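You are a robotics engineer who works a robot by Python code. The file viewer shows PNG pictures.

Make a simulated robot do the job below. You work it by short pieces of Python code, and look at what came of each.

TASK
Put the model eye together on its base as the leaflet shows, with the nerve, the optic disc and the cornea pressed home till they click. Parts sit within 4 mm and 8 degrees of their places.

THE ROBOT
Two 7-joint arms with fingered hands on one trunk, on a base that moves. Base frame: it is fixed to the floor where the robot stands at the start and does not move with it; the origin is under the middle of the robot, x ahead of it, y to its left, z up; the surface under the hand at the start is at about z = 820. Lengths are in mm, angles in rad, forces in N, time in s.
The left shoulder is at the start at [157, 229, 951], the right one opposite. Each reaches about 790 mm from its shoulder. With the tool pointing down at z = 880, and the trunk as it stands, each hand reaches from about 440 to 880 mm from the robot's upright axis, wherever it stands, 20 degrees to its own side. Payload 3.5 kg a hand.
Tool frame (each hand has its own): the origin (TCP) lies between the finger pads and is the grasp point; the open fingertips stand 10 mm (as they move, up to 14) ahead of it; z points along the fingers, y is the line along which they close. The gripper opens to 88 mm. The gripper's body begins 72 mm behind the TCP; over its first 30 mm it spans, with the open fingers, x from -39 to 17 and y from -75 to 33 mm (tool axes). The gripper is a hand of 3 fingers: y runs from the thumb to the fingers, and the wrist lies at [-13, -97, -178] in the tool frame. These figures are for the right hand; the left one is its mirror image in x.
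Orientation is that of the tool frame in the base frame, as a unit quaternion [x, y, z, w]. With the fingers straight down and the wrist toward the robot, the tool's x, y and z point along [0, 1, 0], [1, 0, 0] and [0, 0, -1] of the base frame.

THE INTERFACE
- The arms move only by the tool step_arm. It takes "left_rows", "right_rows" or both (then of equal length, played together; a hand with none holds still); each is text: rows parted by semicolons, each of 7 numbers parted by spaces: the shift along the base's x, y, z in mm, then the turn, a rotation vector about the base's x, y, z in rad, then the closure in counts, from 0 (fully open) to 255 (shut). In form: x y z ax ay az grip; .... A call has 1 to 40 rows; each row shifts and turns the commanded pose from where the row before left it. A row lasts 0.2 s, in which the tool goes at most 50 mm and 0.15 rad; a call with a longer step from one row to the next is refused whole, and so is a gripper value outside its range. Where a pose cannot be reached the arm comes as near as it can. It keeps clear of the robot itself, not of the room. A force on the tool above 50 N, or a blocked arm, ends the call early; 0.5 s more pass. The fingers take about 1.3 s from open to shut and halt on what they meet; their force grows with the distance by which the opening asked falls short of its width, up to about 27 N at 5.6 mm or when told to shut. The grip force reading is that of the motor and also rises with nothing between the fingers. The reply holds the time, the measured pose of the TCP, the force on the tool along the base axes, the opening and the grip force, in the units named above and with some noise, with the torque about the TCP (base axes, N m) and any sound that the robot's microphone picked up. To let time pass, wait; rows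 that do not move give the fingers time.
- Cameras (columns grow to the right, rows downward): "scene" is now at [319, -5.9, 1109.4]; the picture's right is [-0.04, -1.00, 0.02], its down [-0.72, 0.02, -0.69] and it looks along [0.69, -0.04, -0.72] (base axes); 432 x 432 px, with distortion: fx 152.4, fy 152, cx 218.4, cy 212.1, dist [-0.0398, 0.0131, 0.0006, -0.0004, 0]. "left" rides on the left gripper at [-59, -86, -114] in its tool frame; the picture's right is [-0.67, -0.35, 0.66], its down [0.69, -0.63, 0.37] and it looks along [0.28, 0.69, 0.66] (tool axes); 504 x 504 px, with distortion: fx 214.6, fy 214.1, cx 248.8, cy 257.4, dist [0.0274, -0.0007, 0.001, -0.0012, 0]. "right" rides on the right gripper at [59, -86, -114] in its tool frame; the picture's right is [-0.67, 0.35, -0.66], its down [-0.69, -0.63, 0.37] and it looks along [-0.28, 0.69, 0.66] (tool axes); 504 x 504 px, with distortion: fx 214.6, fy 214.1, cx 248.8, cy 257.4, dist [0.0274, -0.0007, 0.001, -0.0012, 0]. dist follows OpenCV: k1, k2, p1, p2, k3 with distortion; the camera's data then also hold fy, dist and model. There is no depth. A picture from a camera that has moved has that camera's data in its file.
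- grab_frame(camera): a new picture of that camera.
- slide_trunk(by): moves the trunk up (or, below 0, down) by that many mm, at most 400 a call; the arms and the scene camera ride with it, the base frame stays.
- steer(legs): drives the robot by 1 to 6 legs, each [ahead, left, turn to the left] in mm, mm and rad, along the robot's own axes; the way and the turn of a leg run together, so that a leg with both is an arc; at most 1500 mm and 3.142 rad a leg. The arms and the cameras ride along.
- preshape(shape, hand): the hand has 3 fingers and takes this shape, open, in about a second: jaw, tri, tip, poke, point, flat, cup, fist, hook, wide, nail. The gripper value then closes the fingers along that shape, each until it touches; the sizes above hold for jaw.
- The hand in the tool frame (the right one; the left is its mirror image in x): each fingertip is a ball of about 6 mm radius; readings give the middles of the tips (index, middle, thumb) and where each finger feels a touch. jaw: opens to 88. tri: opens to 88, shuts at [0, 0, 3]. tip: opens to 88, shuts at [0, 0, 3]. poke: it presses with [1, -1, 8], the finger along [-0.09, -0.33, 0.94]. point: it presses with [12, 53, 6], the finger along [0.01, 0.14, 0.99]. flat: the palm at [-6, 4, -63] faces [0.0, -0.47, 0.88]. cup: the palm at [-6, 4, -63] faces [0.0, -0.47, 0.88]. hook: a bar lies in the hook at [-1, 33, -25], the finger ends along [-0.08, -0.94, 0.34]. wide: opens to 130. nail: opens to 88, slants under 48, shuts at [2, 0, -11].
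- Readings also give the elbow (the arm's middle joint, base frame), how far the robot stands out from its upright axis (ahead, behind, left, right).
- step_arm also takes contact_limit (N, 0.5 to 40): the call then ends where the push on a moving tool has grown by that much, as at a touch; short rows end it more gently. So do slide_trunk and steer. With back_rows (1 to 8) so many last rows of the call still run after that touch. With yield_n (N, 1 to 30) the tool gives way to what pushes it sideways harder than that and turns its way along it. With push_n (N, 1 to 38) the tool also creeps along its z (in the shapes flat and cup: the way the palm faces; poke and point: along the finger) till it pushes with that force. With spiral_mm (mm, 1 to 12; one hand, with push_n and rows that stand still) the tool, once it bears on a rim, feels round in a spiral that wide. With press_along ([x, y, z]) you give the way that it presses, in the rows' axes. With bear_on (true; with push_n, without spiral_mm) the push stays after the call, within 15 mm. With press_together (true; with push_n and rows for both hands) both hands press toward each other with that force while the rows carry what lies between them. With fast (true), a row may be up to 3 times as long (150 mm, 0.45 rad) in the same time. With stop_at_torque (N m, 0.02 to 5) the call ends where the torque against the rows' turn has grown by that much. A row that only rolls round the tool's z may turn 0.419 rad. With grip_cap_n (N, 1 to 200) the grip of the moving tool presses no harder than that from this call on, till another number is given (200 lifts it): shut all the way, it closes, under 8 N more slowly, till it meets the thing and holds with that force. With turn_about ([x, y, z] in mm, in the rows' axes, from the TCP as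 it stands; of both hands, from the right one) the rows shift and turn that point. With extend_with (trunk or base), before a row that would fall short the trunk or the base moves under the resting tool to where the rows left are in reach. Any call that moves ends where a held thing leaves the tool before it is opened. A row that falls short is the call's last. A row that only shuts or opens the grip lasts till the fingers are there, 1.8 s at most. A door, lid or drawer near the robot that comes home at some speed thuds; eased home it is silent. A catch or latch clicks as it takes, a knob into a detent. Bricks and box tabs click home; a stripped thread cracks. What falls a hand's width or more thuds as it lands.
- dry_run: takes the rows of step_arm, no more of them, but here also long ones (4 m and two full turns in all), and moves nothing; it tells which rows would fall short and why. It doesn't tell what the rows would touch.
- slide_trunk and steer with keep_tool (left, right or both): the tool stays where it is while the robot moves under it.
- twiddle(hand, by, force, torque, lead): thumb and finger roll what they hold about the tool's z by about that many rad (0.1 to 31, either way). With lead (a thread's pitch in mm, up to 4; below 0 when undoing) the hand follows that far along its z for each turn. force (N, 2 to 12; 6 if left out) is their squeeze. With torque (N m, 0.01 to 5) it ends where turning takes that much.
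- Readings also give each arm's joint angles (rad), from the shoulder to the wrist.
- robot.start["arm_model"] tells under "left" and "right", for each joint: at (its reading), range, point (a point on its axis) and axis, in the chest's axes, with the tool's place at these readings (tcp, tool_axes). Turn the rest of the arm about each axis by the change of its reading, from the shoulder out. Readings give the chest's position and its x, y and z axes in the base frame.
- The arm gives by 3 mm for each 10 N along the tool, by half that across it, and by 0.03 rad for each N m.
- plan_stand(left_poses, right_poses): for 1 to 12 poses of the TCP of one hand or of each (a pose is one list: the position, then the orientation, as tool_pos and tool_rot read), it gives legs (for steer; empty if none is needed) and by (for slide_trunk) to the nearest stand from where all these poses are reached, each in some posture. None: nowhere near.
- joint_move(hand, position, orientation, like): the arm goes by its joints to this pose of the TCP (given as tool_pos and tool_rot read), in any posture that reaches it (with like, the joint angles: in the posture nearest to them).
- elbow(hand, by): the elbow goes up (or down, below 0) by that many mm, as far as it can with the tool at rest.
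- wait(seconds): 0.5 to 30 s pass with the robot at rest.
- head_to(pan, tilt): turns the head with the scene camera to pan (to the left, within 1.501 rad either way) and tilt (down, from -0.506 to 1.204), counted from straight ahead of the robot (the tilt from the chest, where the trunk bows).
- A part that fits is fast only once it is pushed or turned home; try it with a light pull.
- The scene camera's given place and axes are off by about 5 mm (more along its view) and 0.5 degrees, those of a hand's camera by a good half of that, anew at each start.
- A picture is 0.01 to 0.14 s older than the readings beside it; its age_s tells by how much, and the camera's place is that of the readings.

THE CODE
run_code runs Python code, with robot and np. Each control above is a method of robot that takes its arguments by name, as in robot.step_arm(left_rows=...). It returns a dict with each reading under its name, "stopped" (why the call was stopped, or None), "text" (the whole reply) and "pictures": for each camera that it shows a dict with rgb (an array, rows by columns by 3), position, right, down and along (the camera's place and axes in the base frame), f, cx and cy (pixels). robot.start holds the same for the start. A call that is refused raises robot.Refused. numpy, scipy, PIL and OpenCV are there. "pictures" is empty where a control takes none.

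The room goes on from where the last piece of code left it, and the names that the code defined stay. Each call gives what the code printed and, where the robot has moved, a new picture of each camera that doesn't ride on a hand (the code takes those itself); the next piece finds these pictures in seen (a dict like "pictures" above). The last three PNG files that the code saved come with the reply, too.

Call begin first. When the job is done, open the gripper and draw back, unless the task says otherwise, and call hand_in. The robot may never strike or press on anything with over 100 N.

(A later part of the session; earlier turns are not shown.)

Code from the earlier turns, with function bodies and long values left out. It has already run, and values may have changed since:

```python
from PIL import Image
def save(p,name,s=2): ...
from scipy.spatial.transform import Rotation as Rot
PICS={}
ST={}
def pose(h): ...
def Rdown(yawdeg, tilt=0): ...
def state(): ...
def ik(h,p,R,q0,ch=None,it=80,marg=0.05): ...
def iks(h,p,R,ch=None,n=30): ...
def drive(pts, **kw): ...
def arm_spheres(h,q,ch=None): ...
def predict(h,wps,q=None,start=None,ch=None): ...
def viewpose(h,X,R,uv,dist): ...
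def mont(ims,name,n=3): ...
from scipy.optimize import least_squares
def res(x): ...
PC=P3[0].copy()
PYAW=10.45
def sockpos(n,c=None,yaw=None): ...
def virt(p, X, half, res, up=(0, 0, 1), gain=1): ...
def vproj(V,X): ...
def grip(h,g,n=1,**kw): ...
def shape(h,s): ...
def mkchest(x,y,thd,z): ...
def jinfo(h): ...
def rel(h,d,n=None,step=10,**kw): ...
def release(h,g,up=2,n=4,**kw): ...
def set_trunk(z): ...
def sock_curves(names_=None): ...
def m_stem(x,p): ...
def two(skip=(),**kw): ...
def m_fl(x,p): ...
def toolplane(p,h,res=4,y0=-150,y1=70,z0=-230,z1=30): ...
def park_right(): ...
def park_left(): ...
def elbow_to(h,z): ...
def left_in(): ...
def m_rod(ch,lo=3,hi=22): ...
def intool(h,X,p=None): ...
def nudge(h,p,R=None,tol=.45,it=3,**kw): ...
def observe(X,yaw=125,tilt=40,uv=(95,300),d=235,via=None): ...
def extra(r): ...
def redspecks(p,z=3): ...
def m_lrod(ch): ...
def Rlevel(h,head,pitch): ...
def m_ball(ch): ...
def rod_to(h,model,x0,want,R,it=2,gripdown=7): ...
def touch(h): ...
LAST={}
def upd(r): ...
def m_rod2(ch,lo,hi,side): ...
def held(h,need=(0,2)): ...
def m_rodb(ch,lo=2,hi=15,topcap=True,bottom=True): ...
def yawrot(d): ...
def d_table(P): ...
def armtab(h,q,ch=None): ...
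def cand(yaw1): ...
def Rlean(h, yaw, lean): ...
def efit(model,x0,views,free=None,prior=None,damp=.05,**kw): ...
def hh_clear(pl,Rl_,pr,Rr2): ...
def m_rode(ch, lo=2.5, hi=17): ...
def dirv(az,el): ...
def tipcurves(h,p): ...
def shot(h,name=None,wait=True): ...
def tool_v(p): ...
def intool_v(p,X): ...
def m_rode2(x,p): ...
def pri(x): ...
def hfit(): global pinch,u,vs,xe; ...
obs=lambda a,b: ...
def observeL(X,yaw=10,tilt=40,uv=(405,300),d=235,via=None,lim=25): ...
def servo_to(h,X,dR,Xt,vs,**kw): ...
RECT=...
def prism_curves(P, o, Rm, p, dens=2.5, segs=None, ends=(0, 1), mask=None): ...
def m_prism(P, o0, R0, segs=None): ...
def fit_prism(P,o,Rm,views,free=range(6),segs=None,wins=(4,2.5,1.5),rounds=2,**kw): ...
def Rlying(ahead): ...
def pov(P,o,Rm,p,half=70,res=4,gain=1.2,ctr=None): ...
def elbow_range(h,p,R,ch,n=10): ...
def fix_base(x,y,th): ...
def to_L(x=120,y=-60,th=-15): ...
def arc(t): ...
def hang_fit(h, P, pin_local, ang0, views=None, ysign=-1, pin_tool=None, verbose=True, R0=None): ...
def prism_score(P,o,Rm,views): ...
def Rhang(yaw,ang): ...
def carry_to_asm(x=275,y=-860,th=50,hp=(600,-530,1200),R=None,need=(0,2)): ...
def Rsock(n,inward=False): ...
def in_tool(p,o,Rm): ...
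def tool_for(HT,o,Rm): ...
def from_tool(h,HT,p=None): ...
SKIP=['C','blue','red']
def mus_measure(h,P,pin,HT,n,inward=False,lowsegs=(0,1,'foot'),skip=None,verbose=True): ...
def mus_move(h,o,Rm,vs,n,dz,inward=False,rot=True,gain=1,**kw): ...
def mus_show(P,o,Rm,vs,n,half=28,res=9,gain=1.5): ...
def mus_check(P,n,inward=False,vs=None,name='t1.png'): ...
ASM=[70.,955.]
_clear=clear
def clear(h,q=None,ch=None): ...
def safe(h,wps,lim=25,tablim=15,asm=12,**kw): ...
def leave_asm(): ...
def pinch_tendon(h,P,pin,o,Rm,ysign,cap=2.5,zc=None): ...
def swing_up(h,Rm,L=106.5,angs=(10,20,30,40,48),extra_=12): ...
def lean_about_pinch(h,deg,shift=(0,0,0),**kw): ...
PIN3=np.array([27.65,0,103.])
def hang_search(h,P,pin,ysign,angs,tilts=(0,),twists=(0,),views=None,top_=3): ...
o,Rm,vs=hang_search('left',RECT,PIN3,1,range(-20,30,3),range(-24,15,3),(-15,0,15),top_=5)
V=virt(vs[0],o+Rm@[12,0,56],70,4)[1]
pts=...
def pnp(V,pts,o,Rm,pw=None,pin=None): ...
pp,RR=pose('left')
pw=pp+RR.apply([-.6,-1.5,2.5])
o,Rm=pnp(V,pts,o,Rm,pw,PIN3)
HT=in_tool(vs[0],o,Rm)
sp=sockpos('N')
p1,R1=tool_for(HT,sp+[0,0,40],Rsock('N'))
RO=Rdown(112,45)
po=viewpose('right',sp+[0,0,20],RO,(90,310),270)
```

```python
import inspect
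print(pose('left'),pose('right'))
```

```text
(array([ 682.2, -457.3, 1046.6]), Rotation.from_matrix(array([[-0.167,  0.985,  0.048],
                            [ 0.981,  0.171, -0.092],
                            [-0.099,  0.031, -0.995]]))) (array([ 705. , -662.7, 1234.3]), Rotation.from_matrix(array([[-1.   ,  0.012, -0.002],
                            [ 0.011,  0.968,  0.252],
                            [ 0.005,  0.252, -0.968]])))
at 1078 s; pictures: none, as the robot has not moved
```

```python
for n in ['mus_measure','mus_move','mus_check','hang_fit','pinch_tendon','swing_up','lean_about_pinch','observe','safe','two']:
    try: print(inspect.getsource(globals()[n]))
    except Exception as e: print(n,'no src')
observe(sp+[0,0,20],yaw=112,tilt=45,uv=(90,310),d=270,via=[730,-640,1100])
safe('left',[(p1,R1)],step=15)
print(SKIP)
vs=two(skip=('C','blue','red'))
o,Rm=from_tool('left',HT,vs[0])
res=hang_fit('left',RECT,PIN3,0,views=vs,R0=Rm)
print(res)
```

```text
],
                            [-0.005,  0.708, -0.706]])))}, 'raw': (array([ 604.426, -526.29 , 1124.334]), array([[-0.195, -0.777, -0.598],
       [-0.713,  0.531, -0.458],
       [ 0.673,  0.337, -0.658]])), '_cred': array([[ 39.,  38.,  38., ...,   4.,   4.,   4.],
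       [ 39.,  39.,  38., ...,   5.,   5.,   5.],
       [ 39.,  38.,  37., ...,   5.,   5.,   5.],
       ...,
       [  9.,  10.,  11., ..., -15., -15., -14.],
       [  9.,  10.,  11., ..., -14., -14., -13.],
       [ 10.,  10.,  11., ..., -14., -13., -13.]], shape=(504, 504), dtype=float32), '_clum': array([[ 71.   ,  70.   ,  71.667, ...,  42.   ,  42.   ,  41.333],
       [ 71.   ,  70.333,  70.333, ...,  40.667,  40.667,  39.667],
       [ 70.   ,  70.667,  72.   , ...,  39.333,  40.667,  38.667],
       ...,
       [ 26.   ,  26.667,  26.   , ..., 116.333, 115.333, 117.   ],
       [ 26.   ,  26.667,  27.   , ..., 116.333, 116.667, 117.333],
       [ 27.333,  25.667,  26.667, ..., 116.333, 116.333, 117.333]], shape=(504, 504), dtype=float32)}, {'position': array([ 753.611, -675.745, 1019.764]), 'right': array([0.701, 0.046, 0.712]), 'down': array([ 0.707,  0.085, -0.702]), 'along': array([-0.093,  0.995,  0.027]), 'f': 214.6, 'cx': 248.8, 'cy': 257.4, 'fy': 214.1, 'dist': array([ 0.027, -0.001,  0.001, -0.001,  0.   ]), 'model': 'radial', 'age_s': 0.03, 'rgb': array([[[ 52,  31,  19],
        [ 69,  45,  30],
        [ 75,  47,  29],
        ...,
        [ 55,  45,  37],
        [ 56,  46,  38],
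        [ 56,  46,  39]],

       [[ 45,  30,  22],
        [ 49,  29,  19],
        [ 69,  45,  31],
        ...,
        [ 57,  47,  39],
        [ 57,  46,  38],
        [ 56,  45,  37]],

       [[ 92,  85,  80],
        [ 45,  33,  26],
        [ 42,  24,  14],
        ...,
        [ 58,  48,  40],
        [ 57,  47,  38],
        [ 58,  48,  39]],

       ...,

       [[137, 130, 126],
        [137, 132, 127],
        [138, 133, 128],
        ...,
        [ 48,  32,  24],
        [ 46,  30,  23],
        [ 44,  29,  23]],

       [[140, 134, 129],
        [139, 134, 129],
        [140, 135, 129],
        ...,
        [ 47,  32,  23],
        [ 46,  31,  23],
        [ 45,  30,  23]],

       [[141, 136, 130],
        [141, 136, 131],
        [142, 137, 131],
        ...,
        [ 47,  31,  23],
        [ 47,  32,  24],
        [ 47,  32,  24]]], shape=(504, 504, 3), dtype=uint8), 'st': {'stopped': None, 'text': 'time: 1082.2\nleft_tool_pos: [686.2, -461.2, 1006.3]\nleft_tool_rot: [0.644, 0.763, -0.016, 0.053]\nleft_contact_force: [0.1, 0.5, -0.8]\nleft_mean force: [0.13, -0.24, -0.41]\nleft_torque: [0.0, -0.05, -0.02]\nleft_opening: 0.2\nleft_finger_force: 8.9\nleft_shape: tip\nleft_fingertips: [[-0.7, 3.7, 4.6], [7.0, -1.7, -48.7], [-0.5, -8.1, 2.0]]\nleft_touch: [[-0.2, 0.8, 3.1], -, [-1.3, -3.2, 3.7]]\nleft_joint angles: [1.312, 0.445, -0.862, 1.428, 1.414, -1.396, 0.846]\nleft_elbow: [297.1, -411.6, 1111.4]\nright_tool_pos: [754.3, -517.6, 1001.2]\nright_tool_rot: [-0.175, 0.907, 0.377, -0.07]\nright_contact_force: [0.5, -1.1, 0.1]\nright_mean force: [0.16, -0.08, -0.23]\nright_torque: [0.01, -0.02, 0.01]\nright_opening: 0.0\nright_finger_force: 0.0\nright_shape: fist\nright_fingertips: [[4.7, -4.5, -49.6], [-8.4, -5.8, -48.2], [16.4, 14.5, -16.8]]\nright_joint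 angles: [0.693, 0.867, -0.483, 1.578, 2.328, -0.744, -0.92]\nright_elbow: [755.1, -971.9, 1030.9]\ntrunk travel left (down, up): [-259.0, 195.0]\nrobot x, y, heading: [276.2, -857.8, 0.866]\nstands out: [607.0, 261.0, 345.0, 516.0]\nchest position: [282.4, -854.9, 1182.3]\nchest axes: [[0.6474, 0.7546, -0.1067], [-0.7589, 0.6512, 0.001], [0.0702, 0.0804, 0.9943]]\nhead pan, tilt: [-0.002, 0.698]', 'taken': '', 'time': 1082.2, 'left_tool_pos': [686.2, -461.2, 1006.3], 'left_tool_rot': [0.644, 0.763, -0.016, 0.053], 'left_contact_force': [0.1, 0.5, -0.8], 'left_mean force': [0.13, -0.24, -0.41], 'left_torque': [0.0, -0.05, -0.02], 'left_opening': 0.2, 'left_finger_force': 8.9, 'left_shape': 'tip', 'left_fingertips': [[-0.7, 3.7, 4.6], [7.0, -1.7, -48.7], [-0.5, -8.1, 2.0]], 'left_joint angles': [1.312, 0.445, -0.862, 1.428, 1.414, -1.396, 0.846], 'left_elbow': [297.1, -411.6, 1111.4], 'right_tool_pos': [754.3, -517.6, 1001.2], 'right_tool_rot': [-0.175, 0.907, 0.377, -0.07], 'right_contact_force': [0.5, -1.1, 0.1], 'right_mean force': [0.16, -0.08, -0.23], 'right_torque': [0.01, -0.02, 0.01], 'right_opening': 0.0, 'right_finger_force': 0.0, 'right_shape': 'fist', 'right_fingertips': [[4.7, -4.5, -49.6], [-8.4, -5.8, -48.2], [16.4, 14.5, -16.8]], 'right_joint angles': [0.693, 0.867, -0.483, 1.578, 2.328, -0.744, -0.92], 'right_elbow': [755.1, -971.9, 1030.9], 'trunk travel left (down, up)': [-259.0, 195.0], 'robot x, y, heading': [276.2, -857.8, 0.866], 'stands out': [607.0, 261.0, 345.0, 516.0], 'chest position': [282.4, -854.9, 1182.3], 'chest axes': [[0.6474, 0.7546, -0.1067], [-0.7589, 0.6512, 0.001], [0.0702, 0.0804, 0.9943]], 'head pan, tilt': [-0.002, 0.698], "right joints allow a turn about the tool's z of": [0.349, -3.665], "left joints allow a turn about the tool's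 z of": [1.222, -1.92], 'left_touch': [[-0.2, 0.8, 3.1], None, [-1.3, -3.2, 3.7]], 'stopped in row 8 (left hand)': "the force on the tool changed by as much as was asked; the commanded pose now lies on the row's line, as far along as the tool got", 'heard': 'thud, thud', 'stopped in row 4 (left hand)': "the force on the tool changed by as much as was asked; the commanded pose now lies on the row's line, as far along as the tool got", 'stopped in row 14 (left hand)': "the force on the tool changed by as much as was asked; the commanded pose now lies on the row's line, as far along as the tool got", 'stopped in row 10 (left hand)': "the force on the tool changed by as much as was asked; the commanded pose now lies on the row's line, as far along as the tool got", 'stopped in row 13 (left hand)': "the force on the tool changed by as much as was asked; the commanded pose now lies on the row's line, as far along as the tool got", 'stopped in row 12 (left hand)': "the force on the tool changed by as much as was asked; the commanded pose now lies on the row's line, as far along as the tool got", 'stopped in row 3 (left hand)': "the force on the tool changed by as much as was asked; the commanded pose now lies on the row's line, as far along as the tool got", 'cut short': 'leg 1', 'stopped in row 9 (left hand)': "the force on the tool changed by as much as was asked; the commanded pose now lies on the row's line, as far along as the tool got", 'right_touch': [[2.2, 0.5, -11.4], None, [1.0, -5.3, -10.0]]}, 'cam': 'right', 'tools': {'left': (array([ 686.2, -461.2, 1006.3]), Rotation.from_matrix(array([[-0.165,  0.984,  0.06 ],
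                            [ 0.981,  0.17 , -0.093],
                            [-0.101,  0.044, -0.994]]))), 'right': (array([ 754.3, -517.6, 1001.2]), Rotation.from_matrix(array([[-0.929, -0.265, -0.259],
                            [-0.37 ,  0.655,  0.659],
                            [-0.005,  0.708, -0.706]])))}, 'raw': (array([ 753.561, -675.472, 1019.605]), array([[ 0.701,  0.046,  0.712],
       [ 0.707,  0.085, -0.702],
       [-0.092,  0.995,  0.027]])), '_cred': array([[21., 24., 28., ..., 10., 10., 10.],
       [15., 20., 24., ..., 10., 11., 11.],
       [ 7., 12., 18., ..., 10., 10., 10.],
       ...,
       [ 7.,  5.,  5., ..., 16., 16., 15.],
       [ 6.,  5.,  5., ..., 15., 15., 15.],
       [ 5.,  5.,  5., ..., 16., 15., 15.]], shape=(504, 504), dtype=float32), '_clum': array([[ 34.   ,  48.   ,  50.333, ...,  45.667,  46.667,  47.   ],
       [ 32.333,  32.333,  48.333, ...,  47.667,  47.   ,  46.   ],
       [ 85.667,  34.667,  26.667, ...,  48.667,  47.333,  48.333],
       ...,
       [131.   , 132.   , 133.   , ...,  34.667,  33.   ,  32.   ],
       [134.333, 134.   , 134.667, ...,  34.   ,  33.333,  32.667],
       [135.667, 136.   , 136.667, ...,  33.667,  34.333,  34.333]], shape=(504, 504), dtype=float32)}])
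at 1082 s; pictures: scene
```

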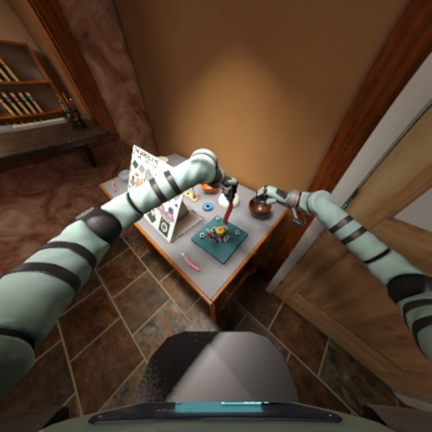

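```python
print(len(res),[type(x) for x in res])
o,Rm=res[0],res[1]
print(o,Rm.as_matrix() if hasattr(Rm,'as_matrix') else Rm, sockpos('N'),PC,PYAW,SKIP)
ims=[pov(RECT,o,Rm,v,half=75,res=4) for v in vs]
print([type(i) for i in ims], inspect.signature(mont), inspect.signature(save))
save(mont(ims),'t1.png')
```

```text
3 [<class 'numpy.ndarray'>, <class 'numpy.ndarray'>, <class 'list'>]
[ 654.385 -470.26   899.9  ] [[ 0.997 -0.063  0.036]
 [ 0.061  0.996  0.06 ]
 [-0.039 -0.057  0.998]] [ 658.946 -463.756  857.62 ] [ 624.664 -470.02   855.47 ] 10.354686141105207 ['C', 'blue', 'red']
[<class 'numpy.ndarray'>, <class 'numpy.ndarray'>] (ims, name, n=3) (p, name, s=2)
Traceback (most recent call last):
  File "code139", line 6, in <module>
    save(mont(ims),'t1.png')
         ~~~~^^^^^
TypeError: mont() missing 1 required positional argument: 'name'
at 1082 s; pictures: none, as the robot has not moved
```

```python
mont(ims,'t1.png',n=2)
from PIL import Image
Image.fromarray(np.hstack([v['rgb'] for v in vs])).resize((1512,756)).save('t2.png')
```

```text
at 1082 s; pictures: t1.png, t2.png
```

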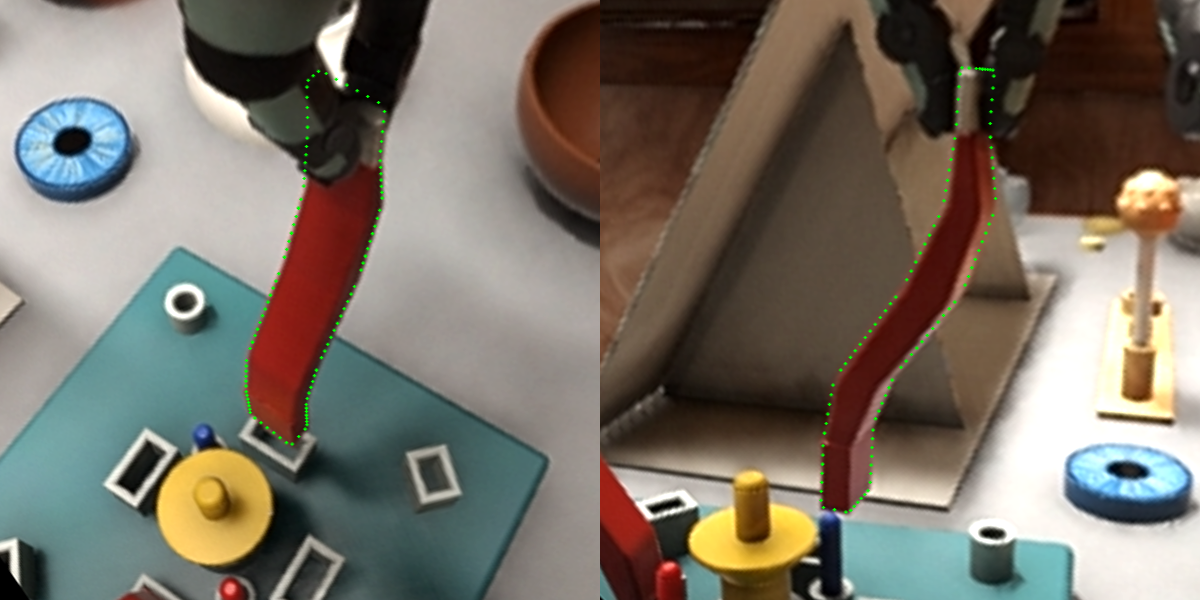

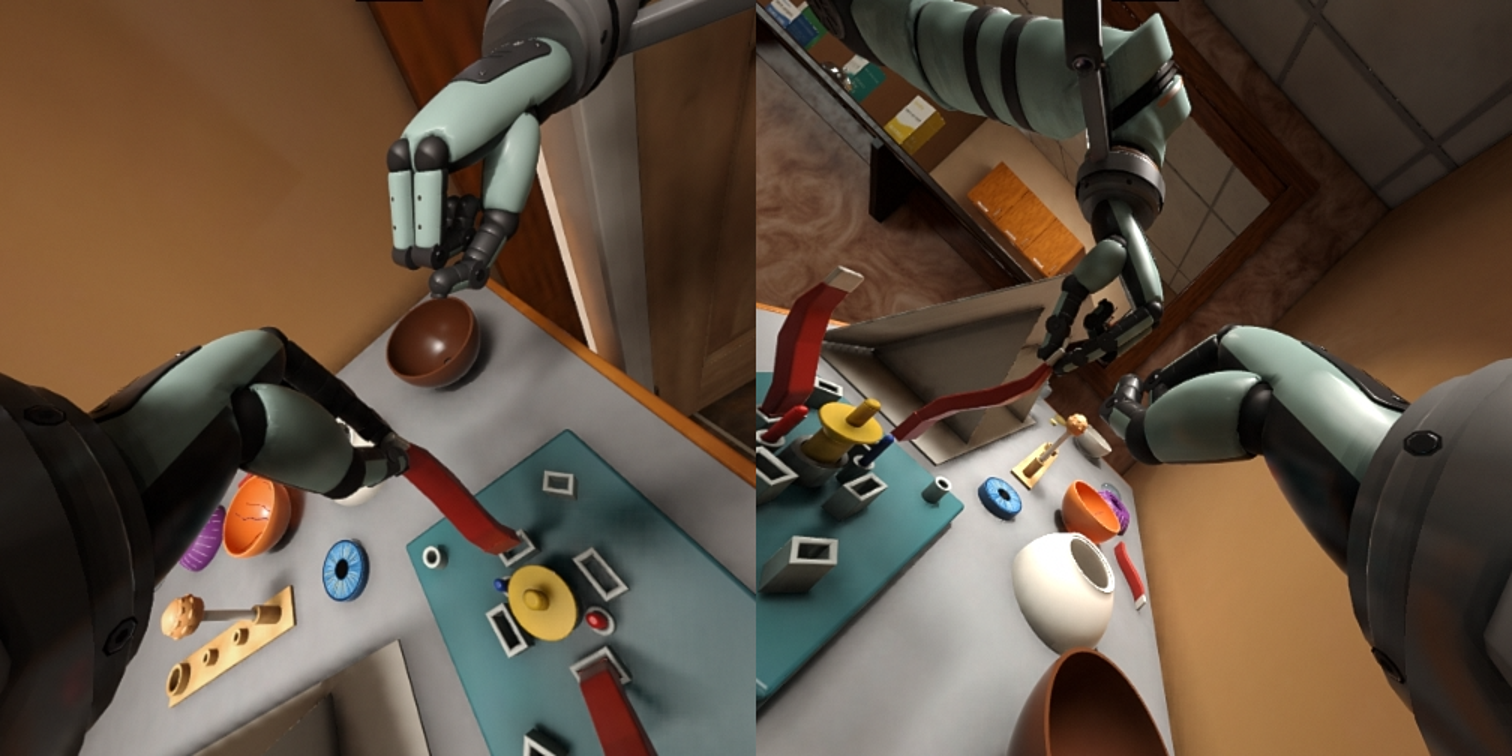

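```python
HT=in_tool(vs[0],o,Rm)
r=mus_move('left',o,Rm,vs,'N',14)
m=mus_measure('left',RECT,PIN3,HT,'N')
print([type(x) for x in m])
```

```text
foot (r,t,z) [ 1.   -1.33 14.51] whole-fit diff [-0.   0.1  0. ] rot about (r,t,z) [ 0.5 -0.3  2.4]
[<class 'numpy.ndarray'>, <class 'numpy.ndarray'>, <class 'list'>, <class 'tuple'>]
at 1084 s; pictures: scene
```

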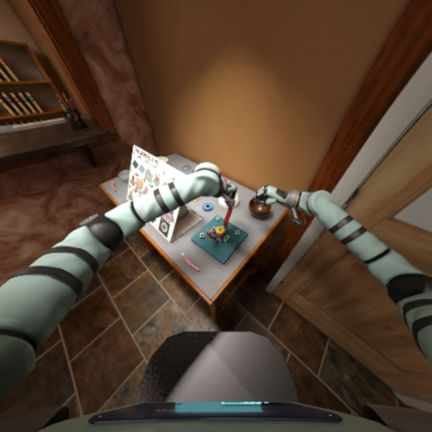

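```python
o,Rm,vs,HT=m
r=mus_move('left',o,Rm,vs,'N',5)
o,Rm,vs,HT=mus_measure('left',RECT,PIN3,HT,'N')
mus_show(RECT,o,Rm,vs,'N')
```

```text
foot (r,t,z) [-0.24  0.6   4.26] whole-fit diff [-0.  -0.   0.6] rot about (r,t,z) [-0.1 -0.1  0.2]
at 1085 s; pictures: scene, t1.png
```

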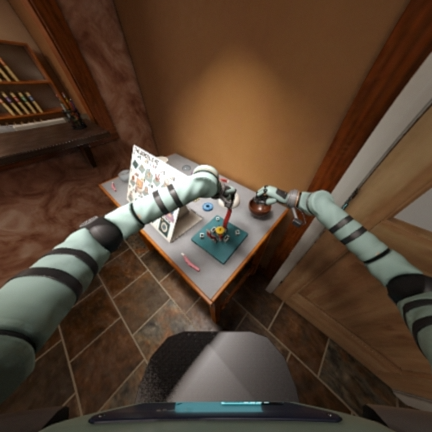

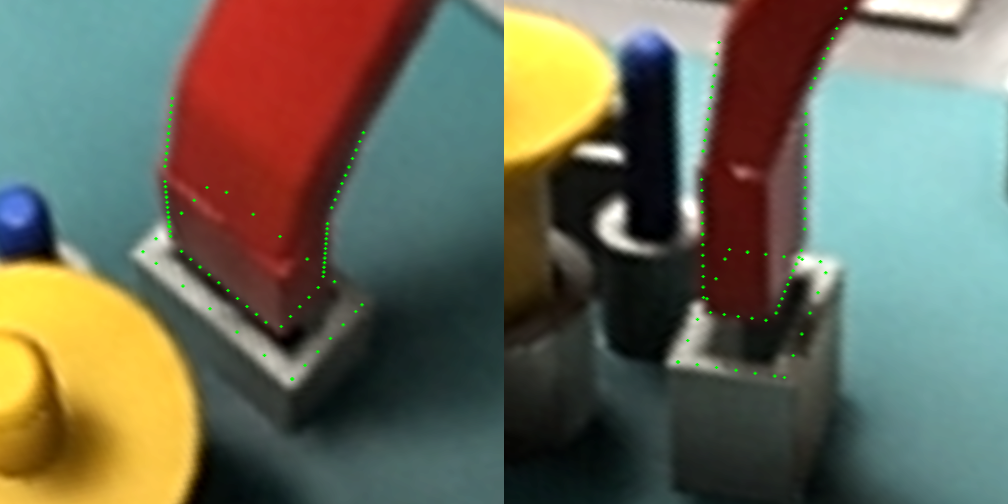

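```python
r=mus_move('left',o,Rm,vs,'N',2.5,rot=False,gain=.7)
z0=pose('left')[0][2]
r=rel('left',[0,0,-8],step=1,contact_limit=2)
print(r['stopped'],pose('left')[0],pose('left')[0][2]-z0,ST['left_contact_force'])
if not r['stopped']:
    r=rel('left',[0,0,-16],step=2,contact_limit=2.5)
    print(r['stopped'],pose('left')[0],pose('left')[0][2]-z0,ST['left_contact_force'])
o,Rm,vs,HT=mus_measure('left',RECT,PIN3,HT,'N')
mus_show(RECT,o,Rm,vs,'N')
```

```text
None [ 684.4 -456.8  959.8] -9.200000000000045 [0.5, -0.4, -0.4]
STOPPED: stopped in row 8 (left hand): the force on the tool changed by as much as was asked; the commanded pose now lies on the row's line, as far along as the tool got
stopped in row 8 (left hand): the force on the tool changed by as much as was asked; the commanded pose now lies on the row's line, as far along as the tool got [ 685.6 -456.3  947.1] -21.899999999999977 [1.4, 0.6, 1.2]
foot (r,t,z) [  0.15   0.86 -17.21] whole-fit diff [-0.3 -0.2 -0.8] rot about (r,t,z) [ 0.2 -0.   0.8]
at 1091 s; pictures: scene, t1.png
```

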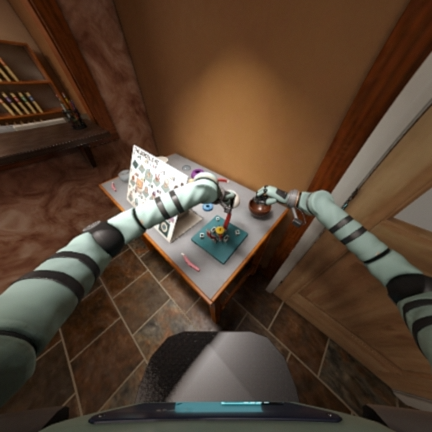

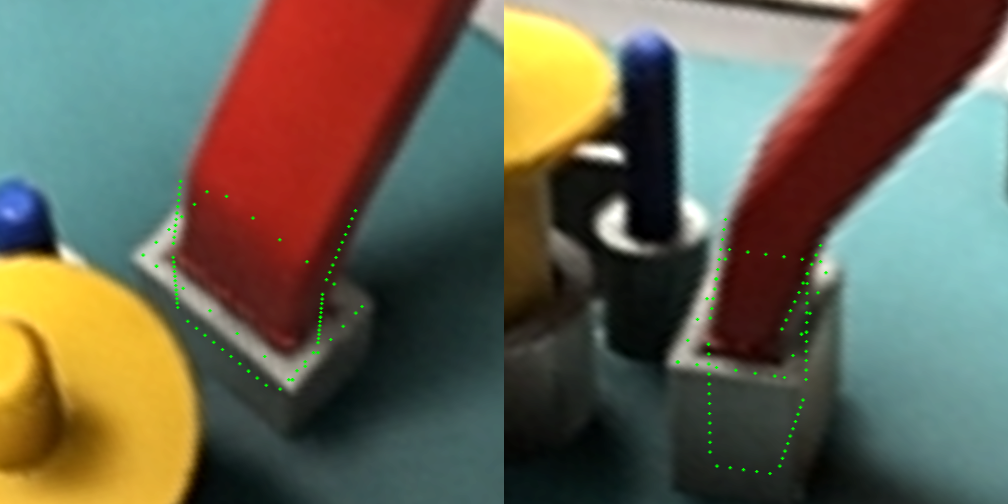

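```python
release('left',190,up=0,n=5)
print(ST['left_opening'],ST['left_contact_force'])
rel('left',[0,0,45],step=8)
r=mus_check(RECT,'N')
```

```text
20.6 [-0.7, -0.1, -0.2]
N foot (r,t,z) [  0.    0.8 -17.6] rot (r,t,z) [0.6 2.2 0.4] score 32.7
at 1096 s; pictures: scene, t1.png
```

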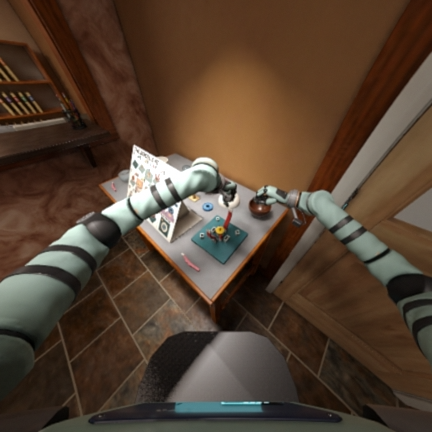

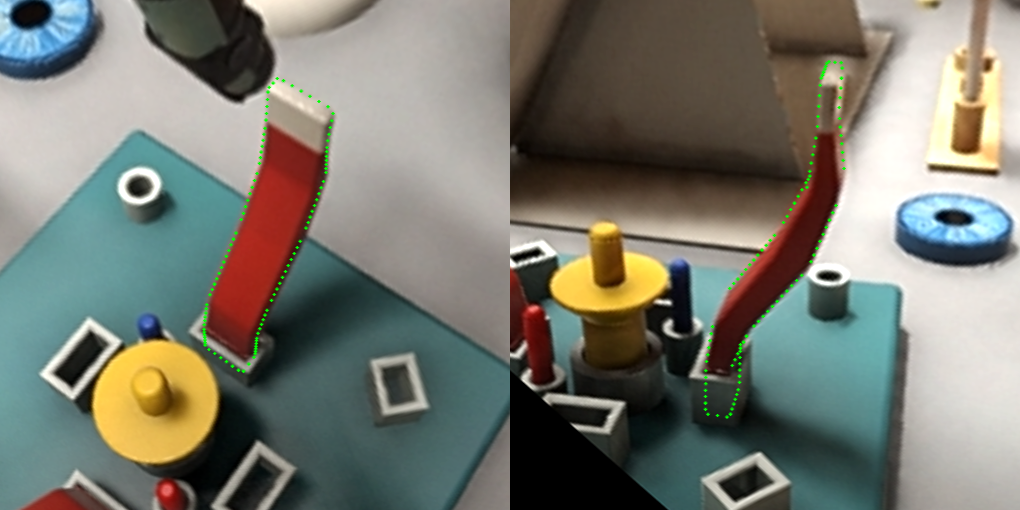

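```python
import linecache
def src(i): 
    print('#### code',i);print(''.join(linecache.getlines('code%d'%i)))
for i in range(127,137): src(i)
```

```text
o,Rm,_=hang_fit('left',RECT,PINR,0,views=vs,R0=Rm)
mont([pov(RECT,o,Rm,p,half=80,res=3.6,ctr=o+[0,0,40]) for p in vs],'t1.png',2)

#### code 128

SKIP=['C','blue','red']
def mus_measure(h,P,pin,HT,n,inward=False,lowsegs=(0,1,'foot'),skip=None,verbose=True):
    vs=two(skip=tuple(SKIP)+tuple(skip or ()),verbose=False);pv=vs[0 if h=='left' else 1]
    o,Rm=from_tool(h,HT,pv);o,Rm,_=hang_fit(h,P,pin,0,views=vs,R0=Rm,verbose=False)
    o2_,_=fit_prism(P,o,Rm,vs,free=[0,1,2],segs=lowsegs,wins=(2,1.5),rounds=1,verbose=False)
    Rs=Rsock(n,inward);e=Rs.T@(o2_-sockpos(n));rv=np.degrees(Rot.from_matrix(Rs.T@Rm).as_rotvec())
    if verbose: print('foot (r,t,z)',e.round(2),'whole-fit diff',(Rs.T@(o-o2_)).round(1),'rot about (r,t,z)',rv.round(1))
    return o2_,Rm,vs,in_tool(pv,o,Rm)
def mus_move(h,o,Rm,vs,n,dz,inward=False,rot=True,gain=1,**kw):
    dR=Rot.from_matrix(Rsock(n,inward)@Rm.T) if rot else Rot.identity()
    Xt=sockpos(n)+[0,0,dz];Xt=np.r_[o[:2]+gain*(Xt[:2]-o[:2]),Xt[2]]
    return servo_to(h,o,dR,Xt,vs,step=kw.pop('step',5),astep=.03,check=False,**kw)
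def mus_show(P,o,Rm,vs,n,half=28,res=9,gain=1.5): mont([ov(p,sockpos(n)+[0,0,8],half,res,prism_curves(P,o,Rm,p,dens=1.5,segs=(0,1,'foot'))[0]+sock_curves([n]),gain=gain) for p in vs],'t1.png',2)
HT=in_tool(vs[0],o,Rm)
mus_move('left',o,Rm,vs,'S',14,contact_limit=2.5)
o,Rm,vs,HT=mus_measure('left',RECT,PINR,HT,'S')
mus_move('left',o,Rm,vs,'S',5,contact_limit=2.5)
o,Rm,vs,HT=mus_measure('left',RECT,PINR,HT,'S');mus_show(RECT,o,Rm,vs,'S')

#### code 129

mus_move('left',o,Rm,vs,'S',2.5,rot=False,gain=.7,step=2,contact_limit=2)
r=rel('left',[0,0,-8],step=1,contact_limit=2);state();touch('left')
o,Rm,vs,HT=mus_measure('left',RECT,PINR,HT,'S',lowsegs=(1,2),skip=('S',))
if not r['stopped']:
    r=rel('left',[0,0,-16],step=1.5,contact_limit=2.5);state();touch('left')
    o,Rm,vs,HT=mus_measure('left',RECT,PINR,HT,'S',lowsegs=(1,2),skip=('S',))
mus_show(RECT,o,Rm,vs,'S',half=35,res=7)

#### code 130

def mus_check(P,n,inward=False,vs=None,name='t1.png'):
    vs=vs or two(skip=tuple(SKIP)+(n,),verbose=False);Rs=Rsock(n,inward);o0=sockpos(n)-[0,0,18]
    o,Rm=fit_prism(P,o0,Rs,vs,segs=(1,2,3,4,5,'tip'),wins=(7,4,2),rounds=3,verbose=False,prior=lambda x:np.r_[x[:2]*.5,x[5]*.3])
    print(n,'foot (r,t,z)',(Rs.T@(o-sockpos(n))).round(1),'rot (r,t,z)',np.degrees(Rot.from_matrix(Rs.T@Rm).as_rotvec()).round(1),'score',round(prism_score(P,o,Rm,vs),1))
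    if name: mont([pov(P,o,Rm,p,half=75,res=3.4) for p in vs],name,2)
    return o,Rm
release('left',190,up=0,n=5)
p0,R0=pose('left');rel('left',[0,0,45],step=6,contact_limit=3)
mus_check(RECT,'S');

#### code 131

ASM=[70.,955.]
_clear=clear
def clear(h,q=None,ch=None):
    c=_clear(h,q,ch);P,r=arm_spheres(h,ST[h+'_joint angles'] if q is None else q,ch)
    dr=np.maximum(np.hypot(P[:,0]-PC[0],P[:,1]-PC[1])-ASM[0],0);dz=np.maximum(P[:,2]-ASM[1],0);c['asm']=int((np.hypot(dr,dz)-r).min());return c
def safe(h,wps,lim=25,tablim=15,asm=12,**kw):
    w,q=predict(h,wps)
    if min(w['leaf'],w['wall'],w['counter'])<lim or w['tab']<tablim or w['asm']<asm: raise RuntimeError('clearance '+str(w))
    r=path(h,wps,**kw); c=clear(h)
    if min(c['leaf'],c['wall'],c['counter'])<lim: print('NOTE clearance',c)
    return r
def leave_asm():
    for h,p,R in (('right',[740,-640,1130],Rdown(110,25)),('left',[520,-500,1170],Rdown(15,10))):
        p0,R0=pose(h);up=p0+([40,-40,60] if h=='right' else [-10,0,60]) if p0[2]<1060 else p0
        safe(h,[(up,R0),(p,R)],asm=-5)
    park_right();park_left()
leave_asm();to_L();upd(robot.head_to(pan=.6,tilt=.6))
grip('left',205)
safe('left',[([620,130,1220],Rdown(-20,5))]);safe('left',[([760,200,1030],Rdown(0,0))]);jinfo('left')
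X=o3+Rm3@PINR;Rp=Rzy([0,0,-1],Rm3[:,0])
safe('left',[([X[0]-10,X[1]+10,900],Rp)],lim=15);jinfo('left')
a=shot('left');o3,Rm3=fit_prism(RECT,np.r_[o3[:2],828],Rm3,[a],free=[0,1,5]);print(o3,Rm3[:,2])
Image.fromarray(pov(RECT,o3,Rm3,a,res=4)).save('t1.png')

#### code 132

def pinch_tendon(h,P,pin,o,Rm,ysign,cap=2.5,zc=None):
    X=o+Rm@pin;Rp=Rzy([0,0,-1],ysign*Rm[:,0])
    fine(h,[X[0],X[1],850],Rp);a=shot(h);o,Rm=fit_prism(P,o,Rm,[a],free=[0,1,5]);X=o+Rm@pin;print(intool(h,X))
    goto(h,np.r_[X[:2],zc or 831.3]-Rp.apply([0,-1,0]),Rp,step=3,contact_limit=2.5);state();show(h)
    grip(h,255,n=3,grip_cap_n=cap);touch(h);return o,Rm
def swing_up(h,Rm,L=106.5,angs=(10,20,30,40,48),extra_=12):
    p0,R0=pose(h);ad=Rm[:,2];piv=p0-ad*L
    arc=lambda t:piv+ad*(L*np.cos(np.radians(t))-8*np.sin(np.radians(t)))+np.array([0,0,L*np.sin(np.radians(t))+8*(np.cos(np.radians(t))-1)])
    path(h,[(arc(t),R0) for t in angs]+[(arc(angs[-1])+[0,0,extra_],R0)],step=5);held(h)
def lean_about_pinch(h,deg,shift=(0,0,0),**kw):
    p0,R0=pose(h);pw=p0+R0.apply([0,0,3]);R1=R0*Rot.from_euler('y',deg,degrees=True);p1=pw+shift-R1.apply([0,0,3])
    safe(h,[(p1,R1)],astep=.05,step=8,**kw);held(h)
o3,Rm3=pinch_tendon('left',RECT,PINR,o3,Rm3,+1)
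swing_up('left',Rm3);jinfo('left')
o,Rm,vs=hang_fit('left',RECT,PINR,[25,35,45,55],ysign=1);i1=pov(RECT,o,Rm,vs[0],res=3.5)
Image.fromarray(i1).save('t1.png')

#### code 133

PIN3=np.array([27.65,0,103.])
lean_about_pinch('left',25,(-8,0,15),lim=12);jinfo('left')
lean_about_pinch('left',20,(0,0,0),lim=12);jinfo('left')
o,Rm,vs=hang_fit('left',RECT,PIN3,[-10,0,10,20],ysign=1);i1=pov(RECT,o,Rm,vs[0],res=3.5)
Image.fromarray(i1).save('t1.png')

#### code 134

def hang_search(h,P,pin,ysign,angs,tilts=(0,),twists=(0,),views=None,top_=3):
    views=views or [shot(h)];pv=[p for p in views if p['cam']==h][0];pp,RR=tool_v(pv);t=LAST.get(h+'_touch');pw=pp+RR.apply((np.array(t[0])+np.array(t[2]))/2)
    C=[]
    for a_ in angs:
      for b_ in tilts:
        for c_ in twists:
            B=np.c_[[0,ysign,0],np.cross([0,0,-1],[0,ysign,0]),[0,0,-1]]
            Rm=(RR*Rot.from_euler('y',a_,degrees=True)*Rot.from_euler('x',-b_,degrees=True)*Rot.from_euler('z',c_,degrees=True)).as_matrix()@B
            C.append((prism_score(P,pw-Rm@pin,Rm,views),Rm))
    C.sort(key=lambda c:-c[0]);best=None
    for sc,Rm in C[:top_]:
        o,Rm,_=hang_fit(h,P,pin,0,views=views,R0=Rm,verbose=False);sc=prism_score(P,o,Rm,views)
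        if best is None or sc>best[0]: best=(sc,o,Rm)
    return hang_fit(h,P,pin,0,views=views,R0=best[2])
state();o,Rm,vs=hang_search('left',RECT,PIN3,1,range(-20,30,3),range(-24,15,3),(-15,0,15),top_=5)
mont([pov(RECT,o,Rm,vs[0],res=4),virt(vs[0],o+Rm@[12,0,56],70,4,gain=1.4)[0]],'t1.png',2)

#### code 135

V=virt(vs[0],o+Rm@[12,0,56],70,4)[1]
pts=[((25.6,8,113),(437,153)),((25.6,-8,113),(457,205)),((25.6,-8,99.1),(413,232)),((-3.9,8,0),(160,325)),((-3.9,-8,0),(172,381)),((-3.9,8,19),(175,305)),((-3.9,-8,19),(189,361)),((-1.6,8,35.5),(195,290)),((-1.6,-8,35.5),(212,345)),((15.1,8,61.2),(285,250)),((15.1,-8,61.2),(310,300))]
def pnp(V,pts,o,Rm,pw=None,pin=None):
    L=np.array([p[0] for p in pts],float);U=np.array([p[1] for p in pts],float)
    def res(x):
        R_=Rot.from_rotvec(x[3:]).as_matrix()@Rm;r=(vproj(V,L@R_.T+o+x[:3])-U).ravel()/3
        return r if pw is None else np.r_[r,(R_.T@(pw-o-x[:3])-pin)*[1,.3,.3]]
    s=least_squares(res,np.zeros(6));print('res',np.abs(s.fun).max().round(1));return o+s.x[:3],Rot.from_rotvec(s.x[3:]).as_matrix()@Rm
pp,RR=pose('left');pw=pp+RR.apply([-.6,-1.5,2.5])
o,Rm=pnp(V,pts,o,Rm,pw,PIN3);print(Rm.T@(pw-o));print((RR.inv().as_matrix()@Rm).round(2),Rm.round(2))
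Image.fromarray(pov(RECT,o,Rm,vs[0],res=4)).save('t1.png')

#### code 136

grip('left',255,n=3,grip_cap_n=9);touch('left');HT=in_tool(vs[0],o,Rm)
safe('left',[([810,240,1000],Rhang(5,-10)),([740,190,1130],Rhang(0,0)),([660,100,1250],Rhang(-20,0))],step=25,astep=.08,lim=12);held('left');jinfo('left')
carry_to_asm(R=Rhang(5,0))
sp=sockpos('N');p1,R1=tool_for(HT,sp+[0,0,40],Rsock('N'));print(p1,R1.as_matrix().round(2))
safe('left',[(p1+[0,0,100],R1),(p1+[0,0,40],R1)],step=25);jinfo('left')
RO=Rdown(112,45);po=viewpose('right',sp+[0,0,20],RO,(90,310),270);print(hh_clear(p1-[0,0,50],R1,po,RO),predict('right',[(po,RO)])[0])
at 1096 s; pictures: none, as the robot has not moved
```

```python
leave_asm()
def best_q(h,p,R,ch,n=14):
    out=[s for s in iks(h,p,R,ch,n) if s[1][5]<0.2]
    if not out: return None
    m,q,el=out[0];c=clear(h,q,ch);return round(float(m),2),min(c['leaf'],c['wall'],c['counter'])
pE=sockpos('E')+Rsock('E')@[27.65,0,88];pW=sockpos('W')+Rsock('W')@[27.65,0,88];print(pE,pW)
for st in [(400,-930,80),(520,-920,90),(600,-900,100),(680,-900,110)]:
    ch=mkchest(*st,1185)
    print(st,'E left',best_q('left',pE,Rdown(100,0),ch),best_q('left',pE+[0,0,120],Rdown(100,0),ch),'W right',best_q('right',pW,Rdown(100,0),ch),'W left',best_q('left',pW,Rdown(100,0),ch),'E right',best_q('right',pE,Rdown(100,0),ch))
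for st in [(130,-150,-10),(120,-60,-15),(60,-120,-25),(60,-60,-30),(40,-150,-10)]:
    ch=mkchest(*st,1185);print(st,elbow_range('left',[515,175,832],Rdown(-73),ch),elbow_range('left',[480,165,930],Rdown(-73)*Rot.from_euler('y',-30,degrees=True),ch))
```

```text
[ 635.316 -531.483  945.62 ] [ 612.664 -408.553  945.62 ]
(400, -930, 80) E left (0.11, 143) (0.23, 140) W right (0.76, 30) W left (0.38, 30) E right (0.25, 29)
(520, -920, 90) E left (0.3, 143) (0.21, 140) W right (0.6, 4) W left (0.56, 30) E right (0.13, 63)
(600, -900, 100) E left None None W right (0.49, 23) W left (0.34, 30) E right (0.07, 92)
(680, -900, 110) E left (0.51, 143) (0.48, 140) W right (0.51, -13) W left (0.29, 30) E right (0.16, 26)
(130, -150, -10) (6, -6, 40) (6, -3, 30)
(120, -60, -15) (6, -38, 40) (6, -37, 30)
(60, -120, -25) (5, -17, 40) (4, 7, 30)
(60, -60, -30) (3, -44, 40) (4, -11, 30)
(40, -150, -10) (6, 11, 40) (6, 18, 30)
at 1103 s; pictures: scene
```

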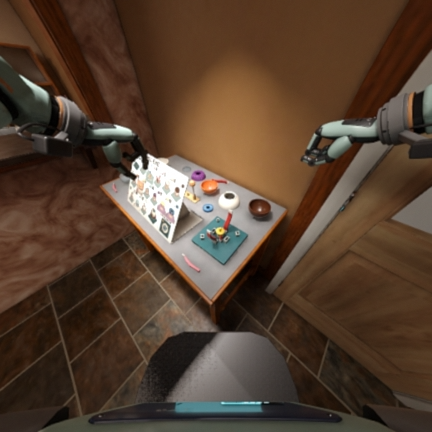

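```python
def clear(h,q=None,ch=None):
    c=_clear(h,q,ch);P,r=arm_spheres(h,ST[h+'_joint angles'] if q is None else q,ch)
    dr=np.maximum(np.hypot(P[:,0]-PC[0],P[:,1]-PC[1])-ASM[0],0);dz=np.maximum(P[:,2]-ASM[1],0);c['asm']=int((np.hypot(dr,dz)-r).min())
    dd=np.hypot(np.maximum(935-P[:,0],0),np.maximum(P[:,1]+640,0))-r;c['wall']=min(c['wall'],int(dd.min())+25);return c
set_trunk(1185)
drive([('m',60,-860),('t',-10),('m',20,-190)]);fix_base(50,-160,-10);upd(robot.head_to(pan=.6,tilt=.7))
shape('left','tip');grip('left',205)
safe('left',[([520,170,1220],Rdown(-45,5))]);jinfo('left')
print(predict('left',[([510,190,1080],Rdown(-60,0)),([515,185,900],Rdown(-73,0))]))
```

```text
base [24.4, -196.6, -0.186] stopped None out [463.0, 254.0, 548.0, 577.0]
base [51.3, -157.9, -0.189] stopped None out [464.0, 256.0, 552.0, 573.0]
left pos [522.6, 171.6, 1219.7] q [0.408, 1.546, 0.431, 1.777, 2.482, -1.887, 0.449] elb [251.4, 350.7, 1202.3] {'leaf': 136, 'wall': 364, 'tab': 306, 'counter': 86, 'asm': 594}
({'leaf': 40, 'wall': 362, 'tab': 93, 'counter': 9, 'asm': 532, 'err': 0.0}, array([ 0.178,  0.795,  0.353,  1.698,  2.088, -2.09 , -0.325]))
at 1119 s; pictures: scene
```

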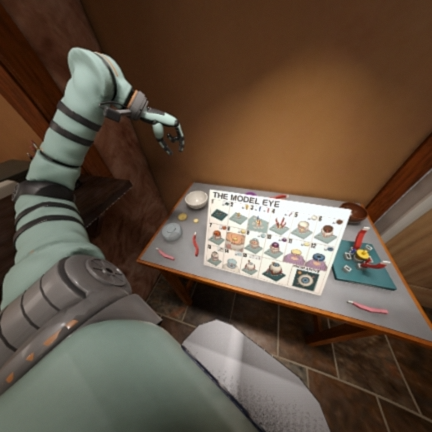

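```python
Rl1=Rdown(-73)*Rot.from_euler('y',-40,degrees=True)
q=ST['left_joint angles']
for st in [(50,-200,-10),(70,-230,-10),(70,-230,0),(90,-260,0),(110,-240,-10),(110,-280,0)]:
    ch=mkchest(*st,1185);q0,e,_=ik('left',np.array([520,170,1220.]),Rdown(-45,5),q,ch)
    w,q1=predict('left',[([510,190,1080],Rdown(-60,0)),([515,175,832],Rdown(-73,0)),([476,163,925],Rdown(-73,0)),([490,175,940],Rl1)],q=q0,start=(np.array([520,170,1220.]),Rdown(-45,5)),ch=ch)
    print(st,w,q1.round(2))
```

```text
(50, -200, -10) {'leaf': 29, 'wall': 293, 'tab': 25, 'counter': 46, 'asm': 518, 'err': 0.104} [ 0.45  1.24 -0.31  1.13  2.85 -2.18 -0.18]
(70, -230, -10) {'leaf': 29, 'wall': 296, 'tab': 25, 'counter': 70, 'asm': 518, 'err': 0.163} [ 0.32  1.12  0.04  1.12  2.85 -2.52  0.05]
(70, -230, 0) {'leaf': 28, 'wall': 294, 'tab': 25, 'counter': 59, 'asm': 518, 'err': 0.124} [ 0.77  1.09 -0.54  0.93  2.85 -2.31 -0.18]
(90, -260, 0) {'leaf': 28, 'wall': 299, 'tab': 25, 'counter': 77, 'asm': 518, 'err': 0.182} [ 0.64  0.98 -0.07  0.91  2.85 -2.78  0.17]
(110, -240, -10) {'leaf': 29, 'wall': 300, 'tab': 25, 'counter': 62, 'asm': 518, 'err': 0.153} [ 0.1   1.37 -0.14  1.31  2.85 -2.06 -0.33]
(110, -280, 0) {'leaf': 29, 'wall': 304, 'tab': 25, 'counter': 72, 'asm': 518, 'err': 0.209} [ 0.6   1.18 -0.41  0.94  2.85 -2.37 -0.24]
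at 1119 s; pictures: none, as the robot has not moved
```

```python
drive([('m',55,-205)])
safe('left',[([510,190,1080],Rdown(-60,0))]);jinfo('left')
safe('left',[([512,185,900],Rdown(-73,0))]);jinfo('left')
a=shot('left');o1,Rm1=fit_prism(RECT,np.array([425,117,828.]),Rlying(17),[a],free=[0,1,5],wins=(10,6,3),rounds=3);print(o1,Rm1[:,2])
Image.fromarray(np.hstack([pov(RECT,o1,Rm1,a,res=3.6)[:504],a['rgb']])).save('t1.png')
```

```text
base [50.1, -201.4, -0.187] stopped None out [456.0, 258.0, 594.0, 579.0]
left pos [508.8, 197.5, 1076.1] q [0.143, 1.216, 0.578, 1.721, 2.478, -2.142, 0.059] elb [228.5, 300.3, 1096.4] {'leaf': 58, 'wall': 380, 'tab': 213, 'counter': 43, 'asm': 564}
left pos [513.1, 182.7, 901.6] q [0.157, 0.805, 0.466, 1.618, 2.162, -2.211, -0.367] elb [227.9, 239.6, 986.1] {'leaf': 41, 'wall': 368, 'tab': 94, 'counter': 102, 'asm': 533}
fit [ 0.  0.  0.  0.  0. -0.] n 110 med 0.27 sd [0.14 0.17 0.13]
[418.102 112.826 828.   ] [0.956 0.293 0.   ]
at 1125 s; pictures: scene, t1.png
```

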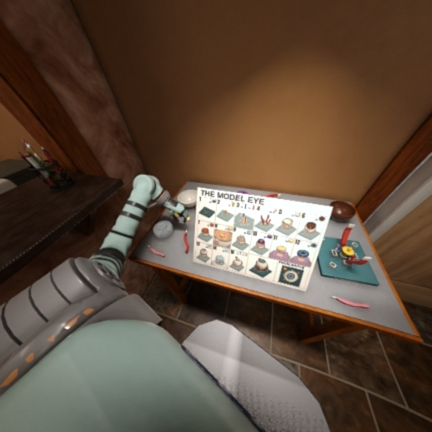

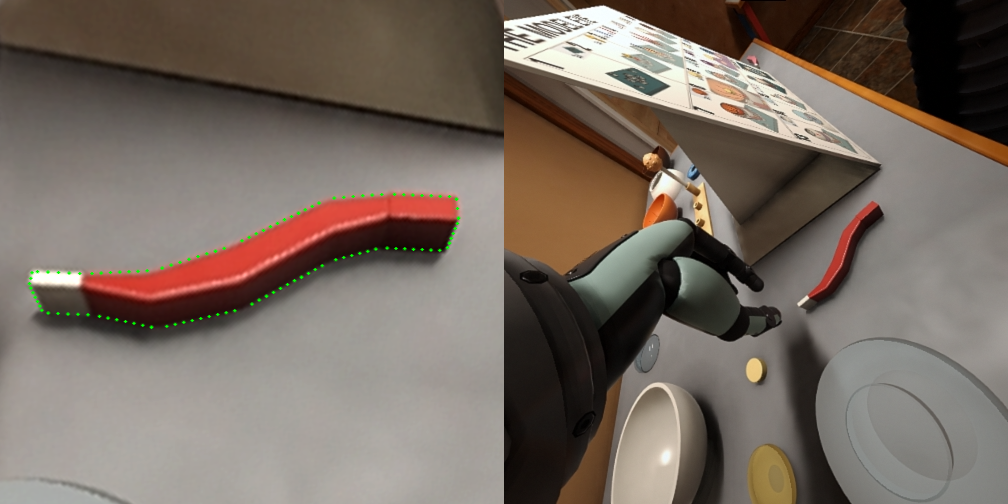

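```python
PICS['v1']=a
rel('left',[-25,0,50]);b=shot('left');PICS['v2']=b
mont([virt(p,[480,275,855],70,5,gain=1.3)[0] for p in (a,b)],'t1.png',2)
print(a['position'],b['position'])
```

```text
[ 429.389  247.58  1017.724] [ 405.089  247.186 1067.718]
at 1127 s; pictures: scene, t1.png
```

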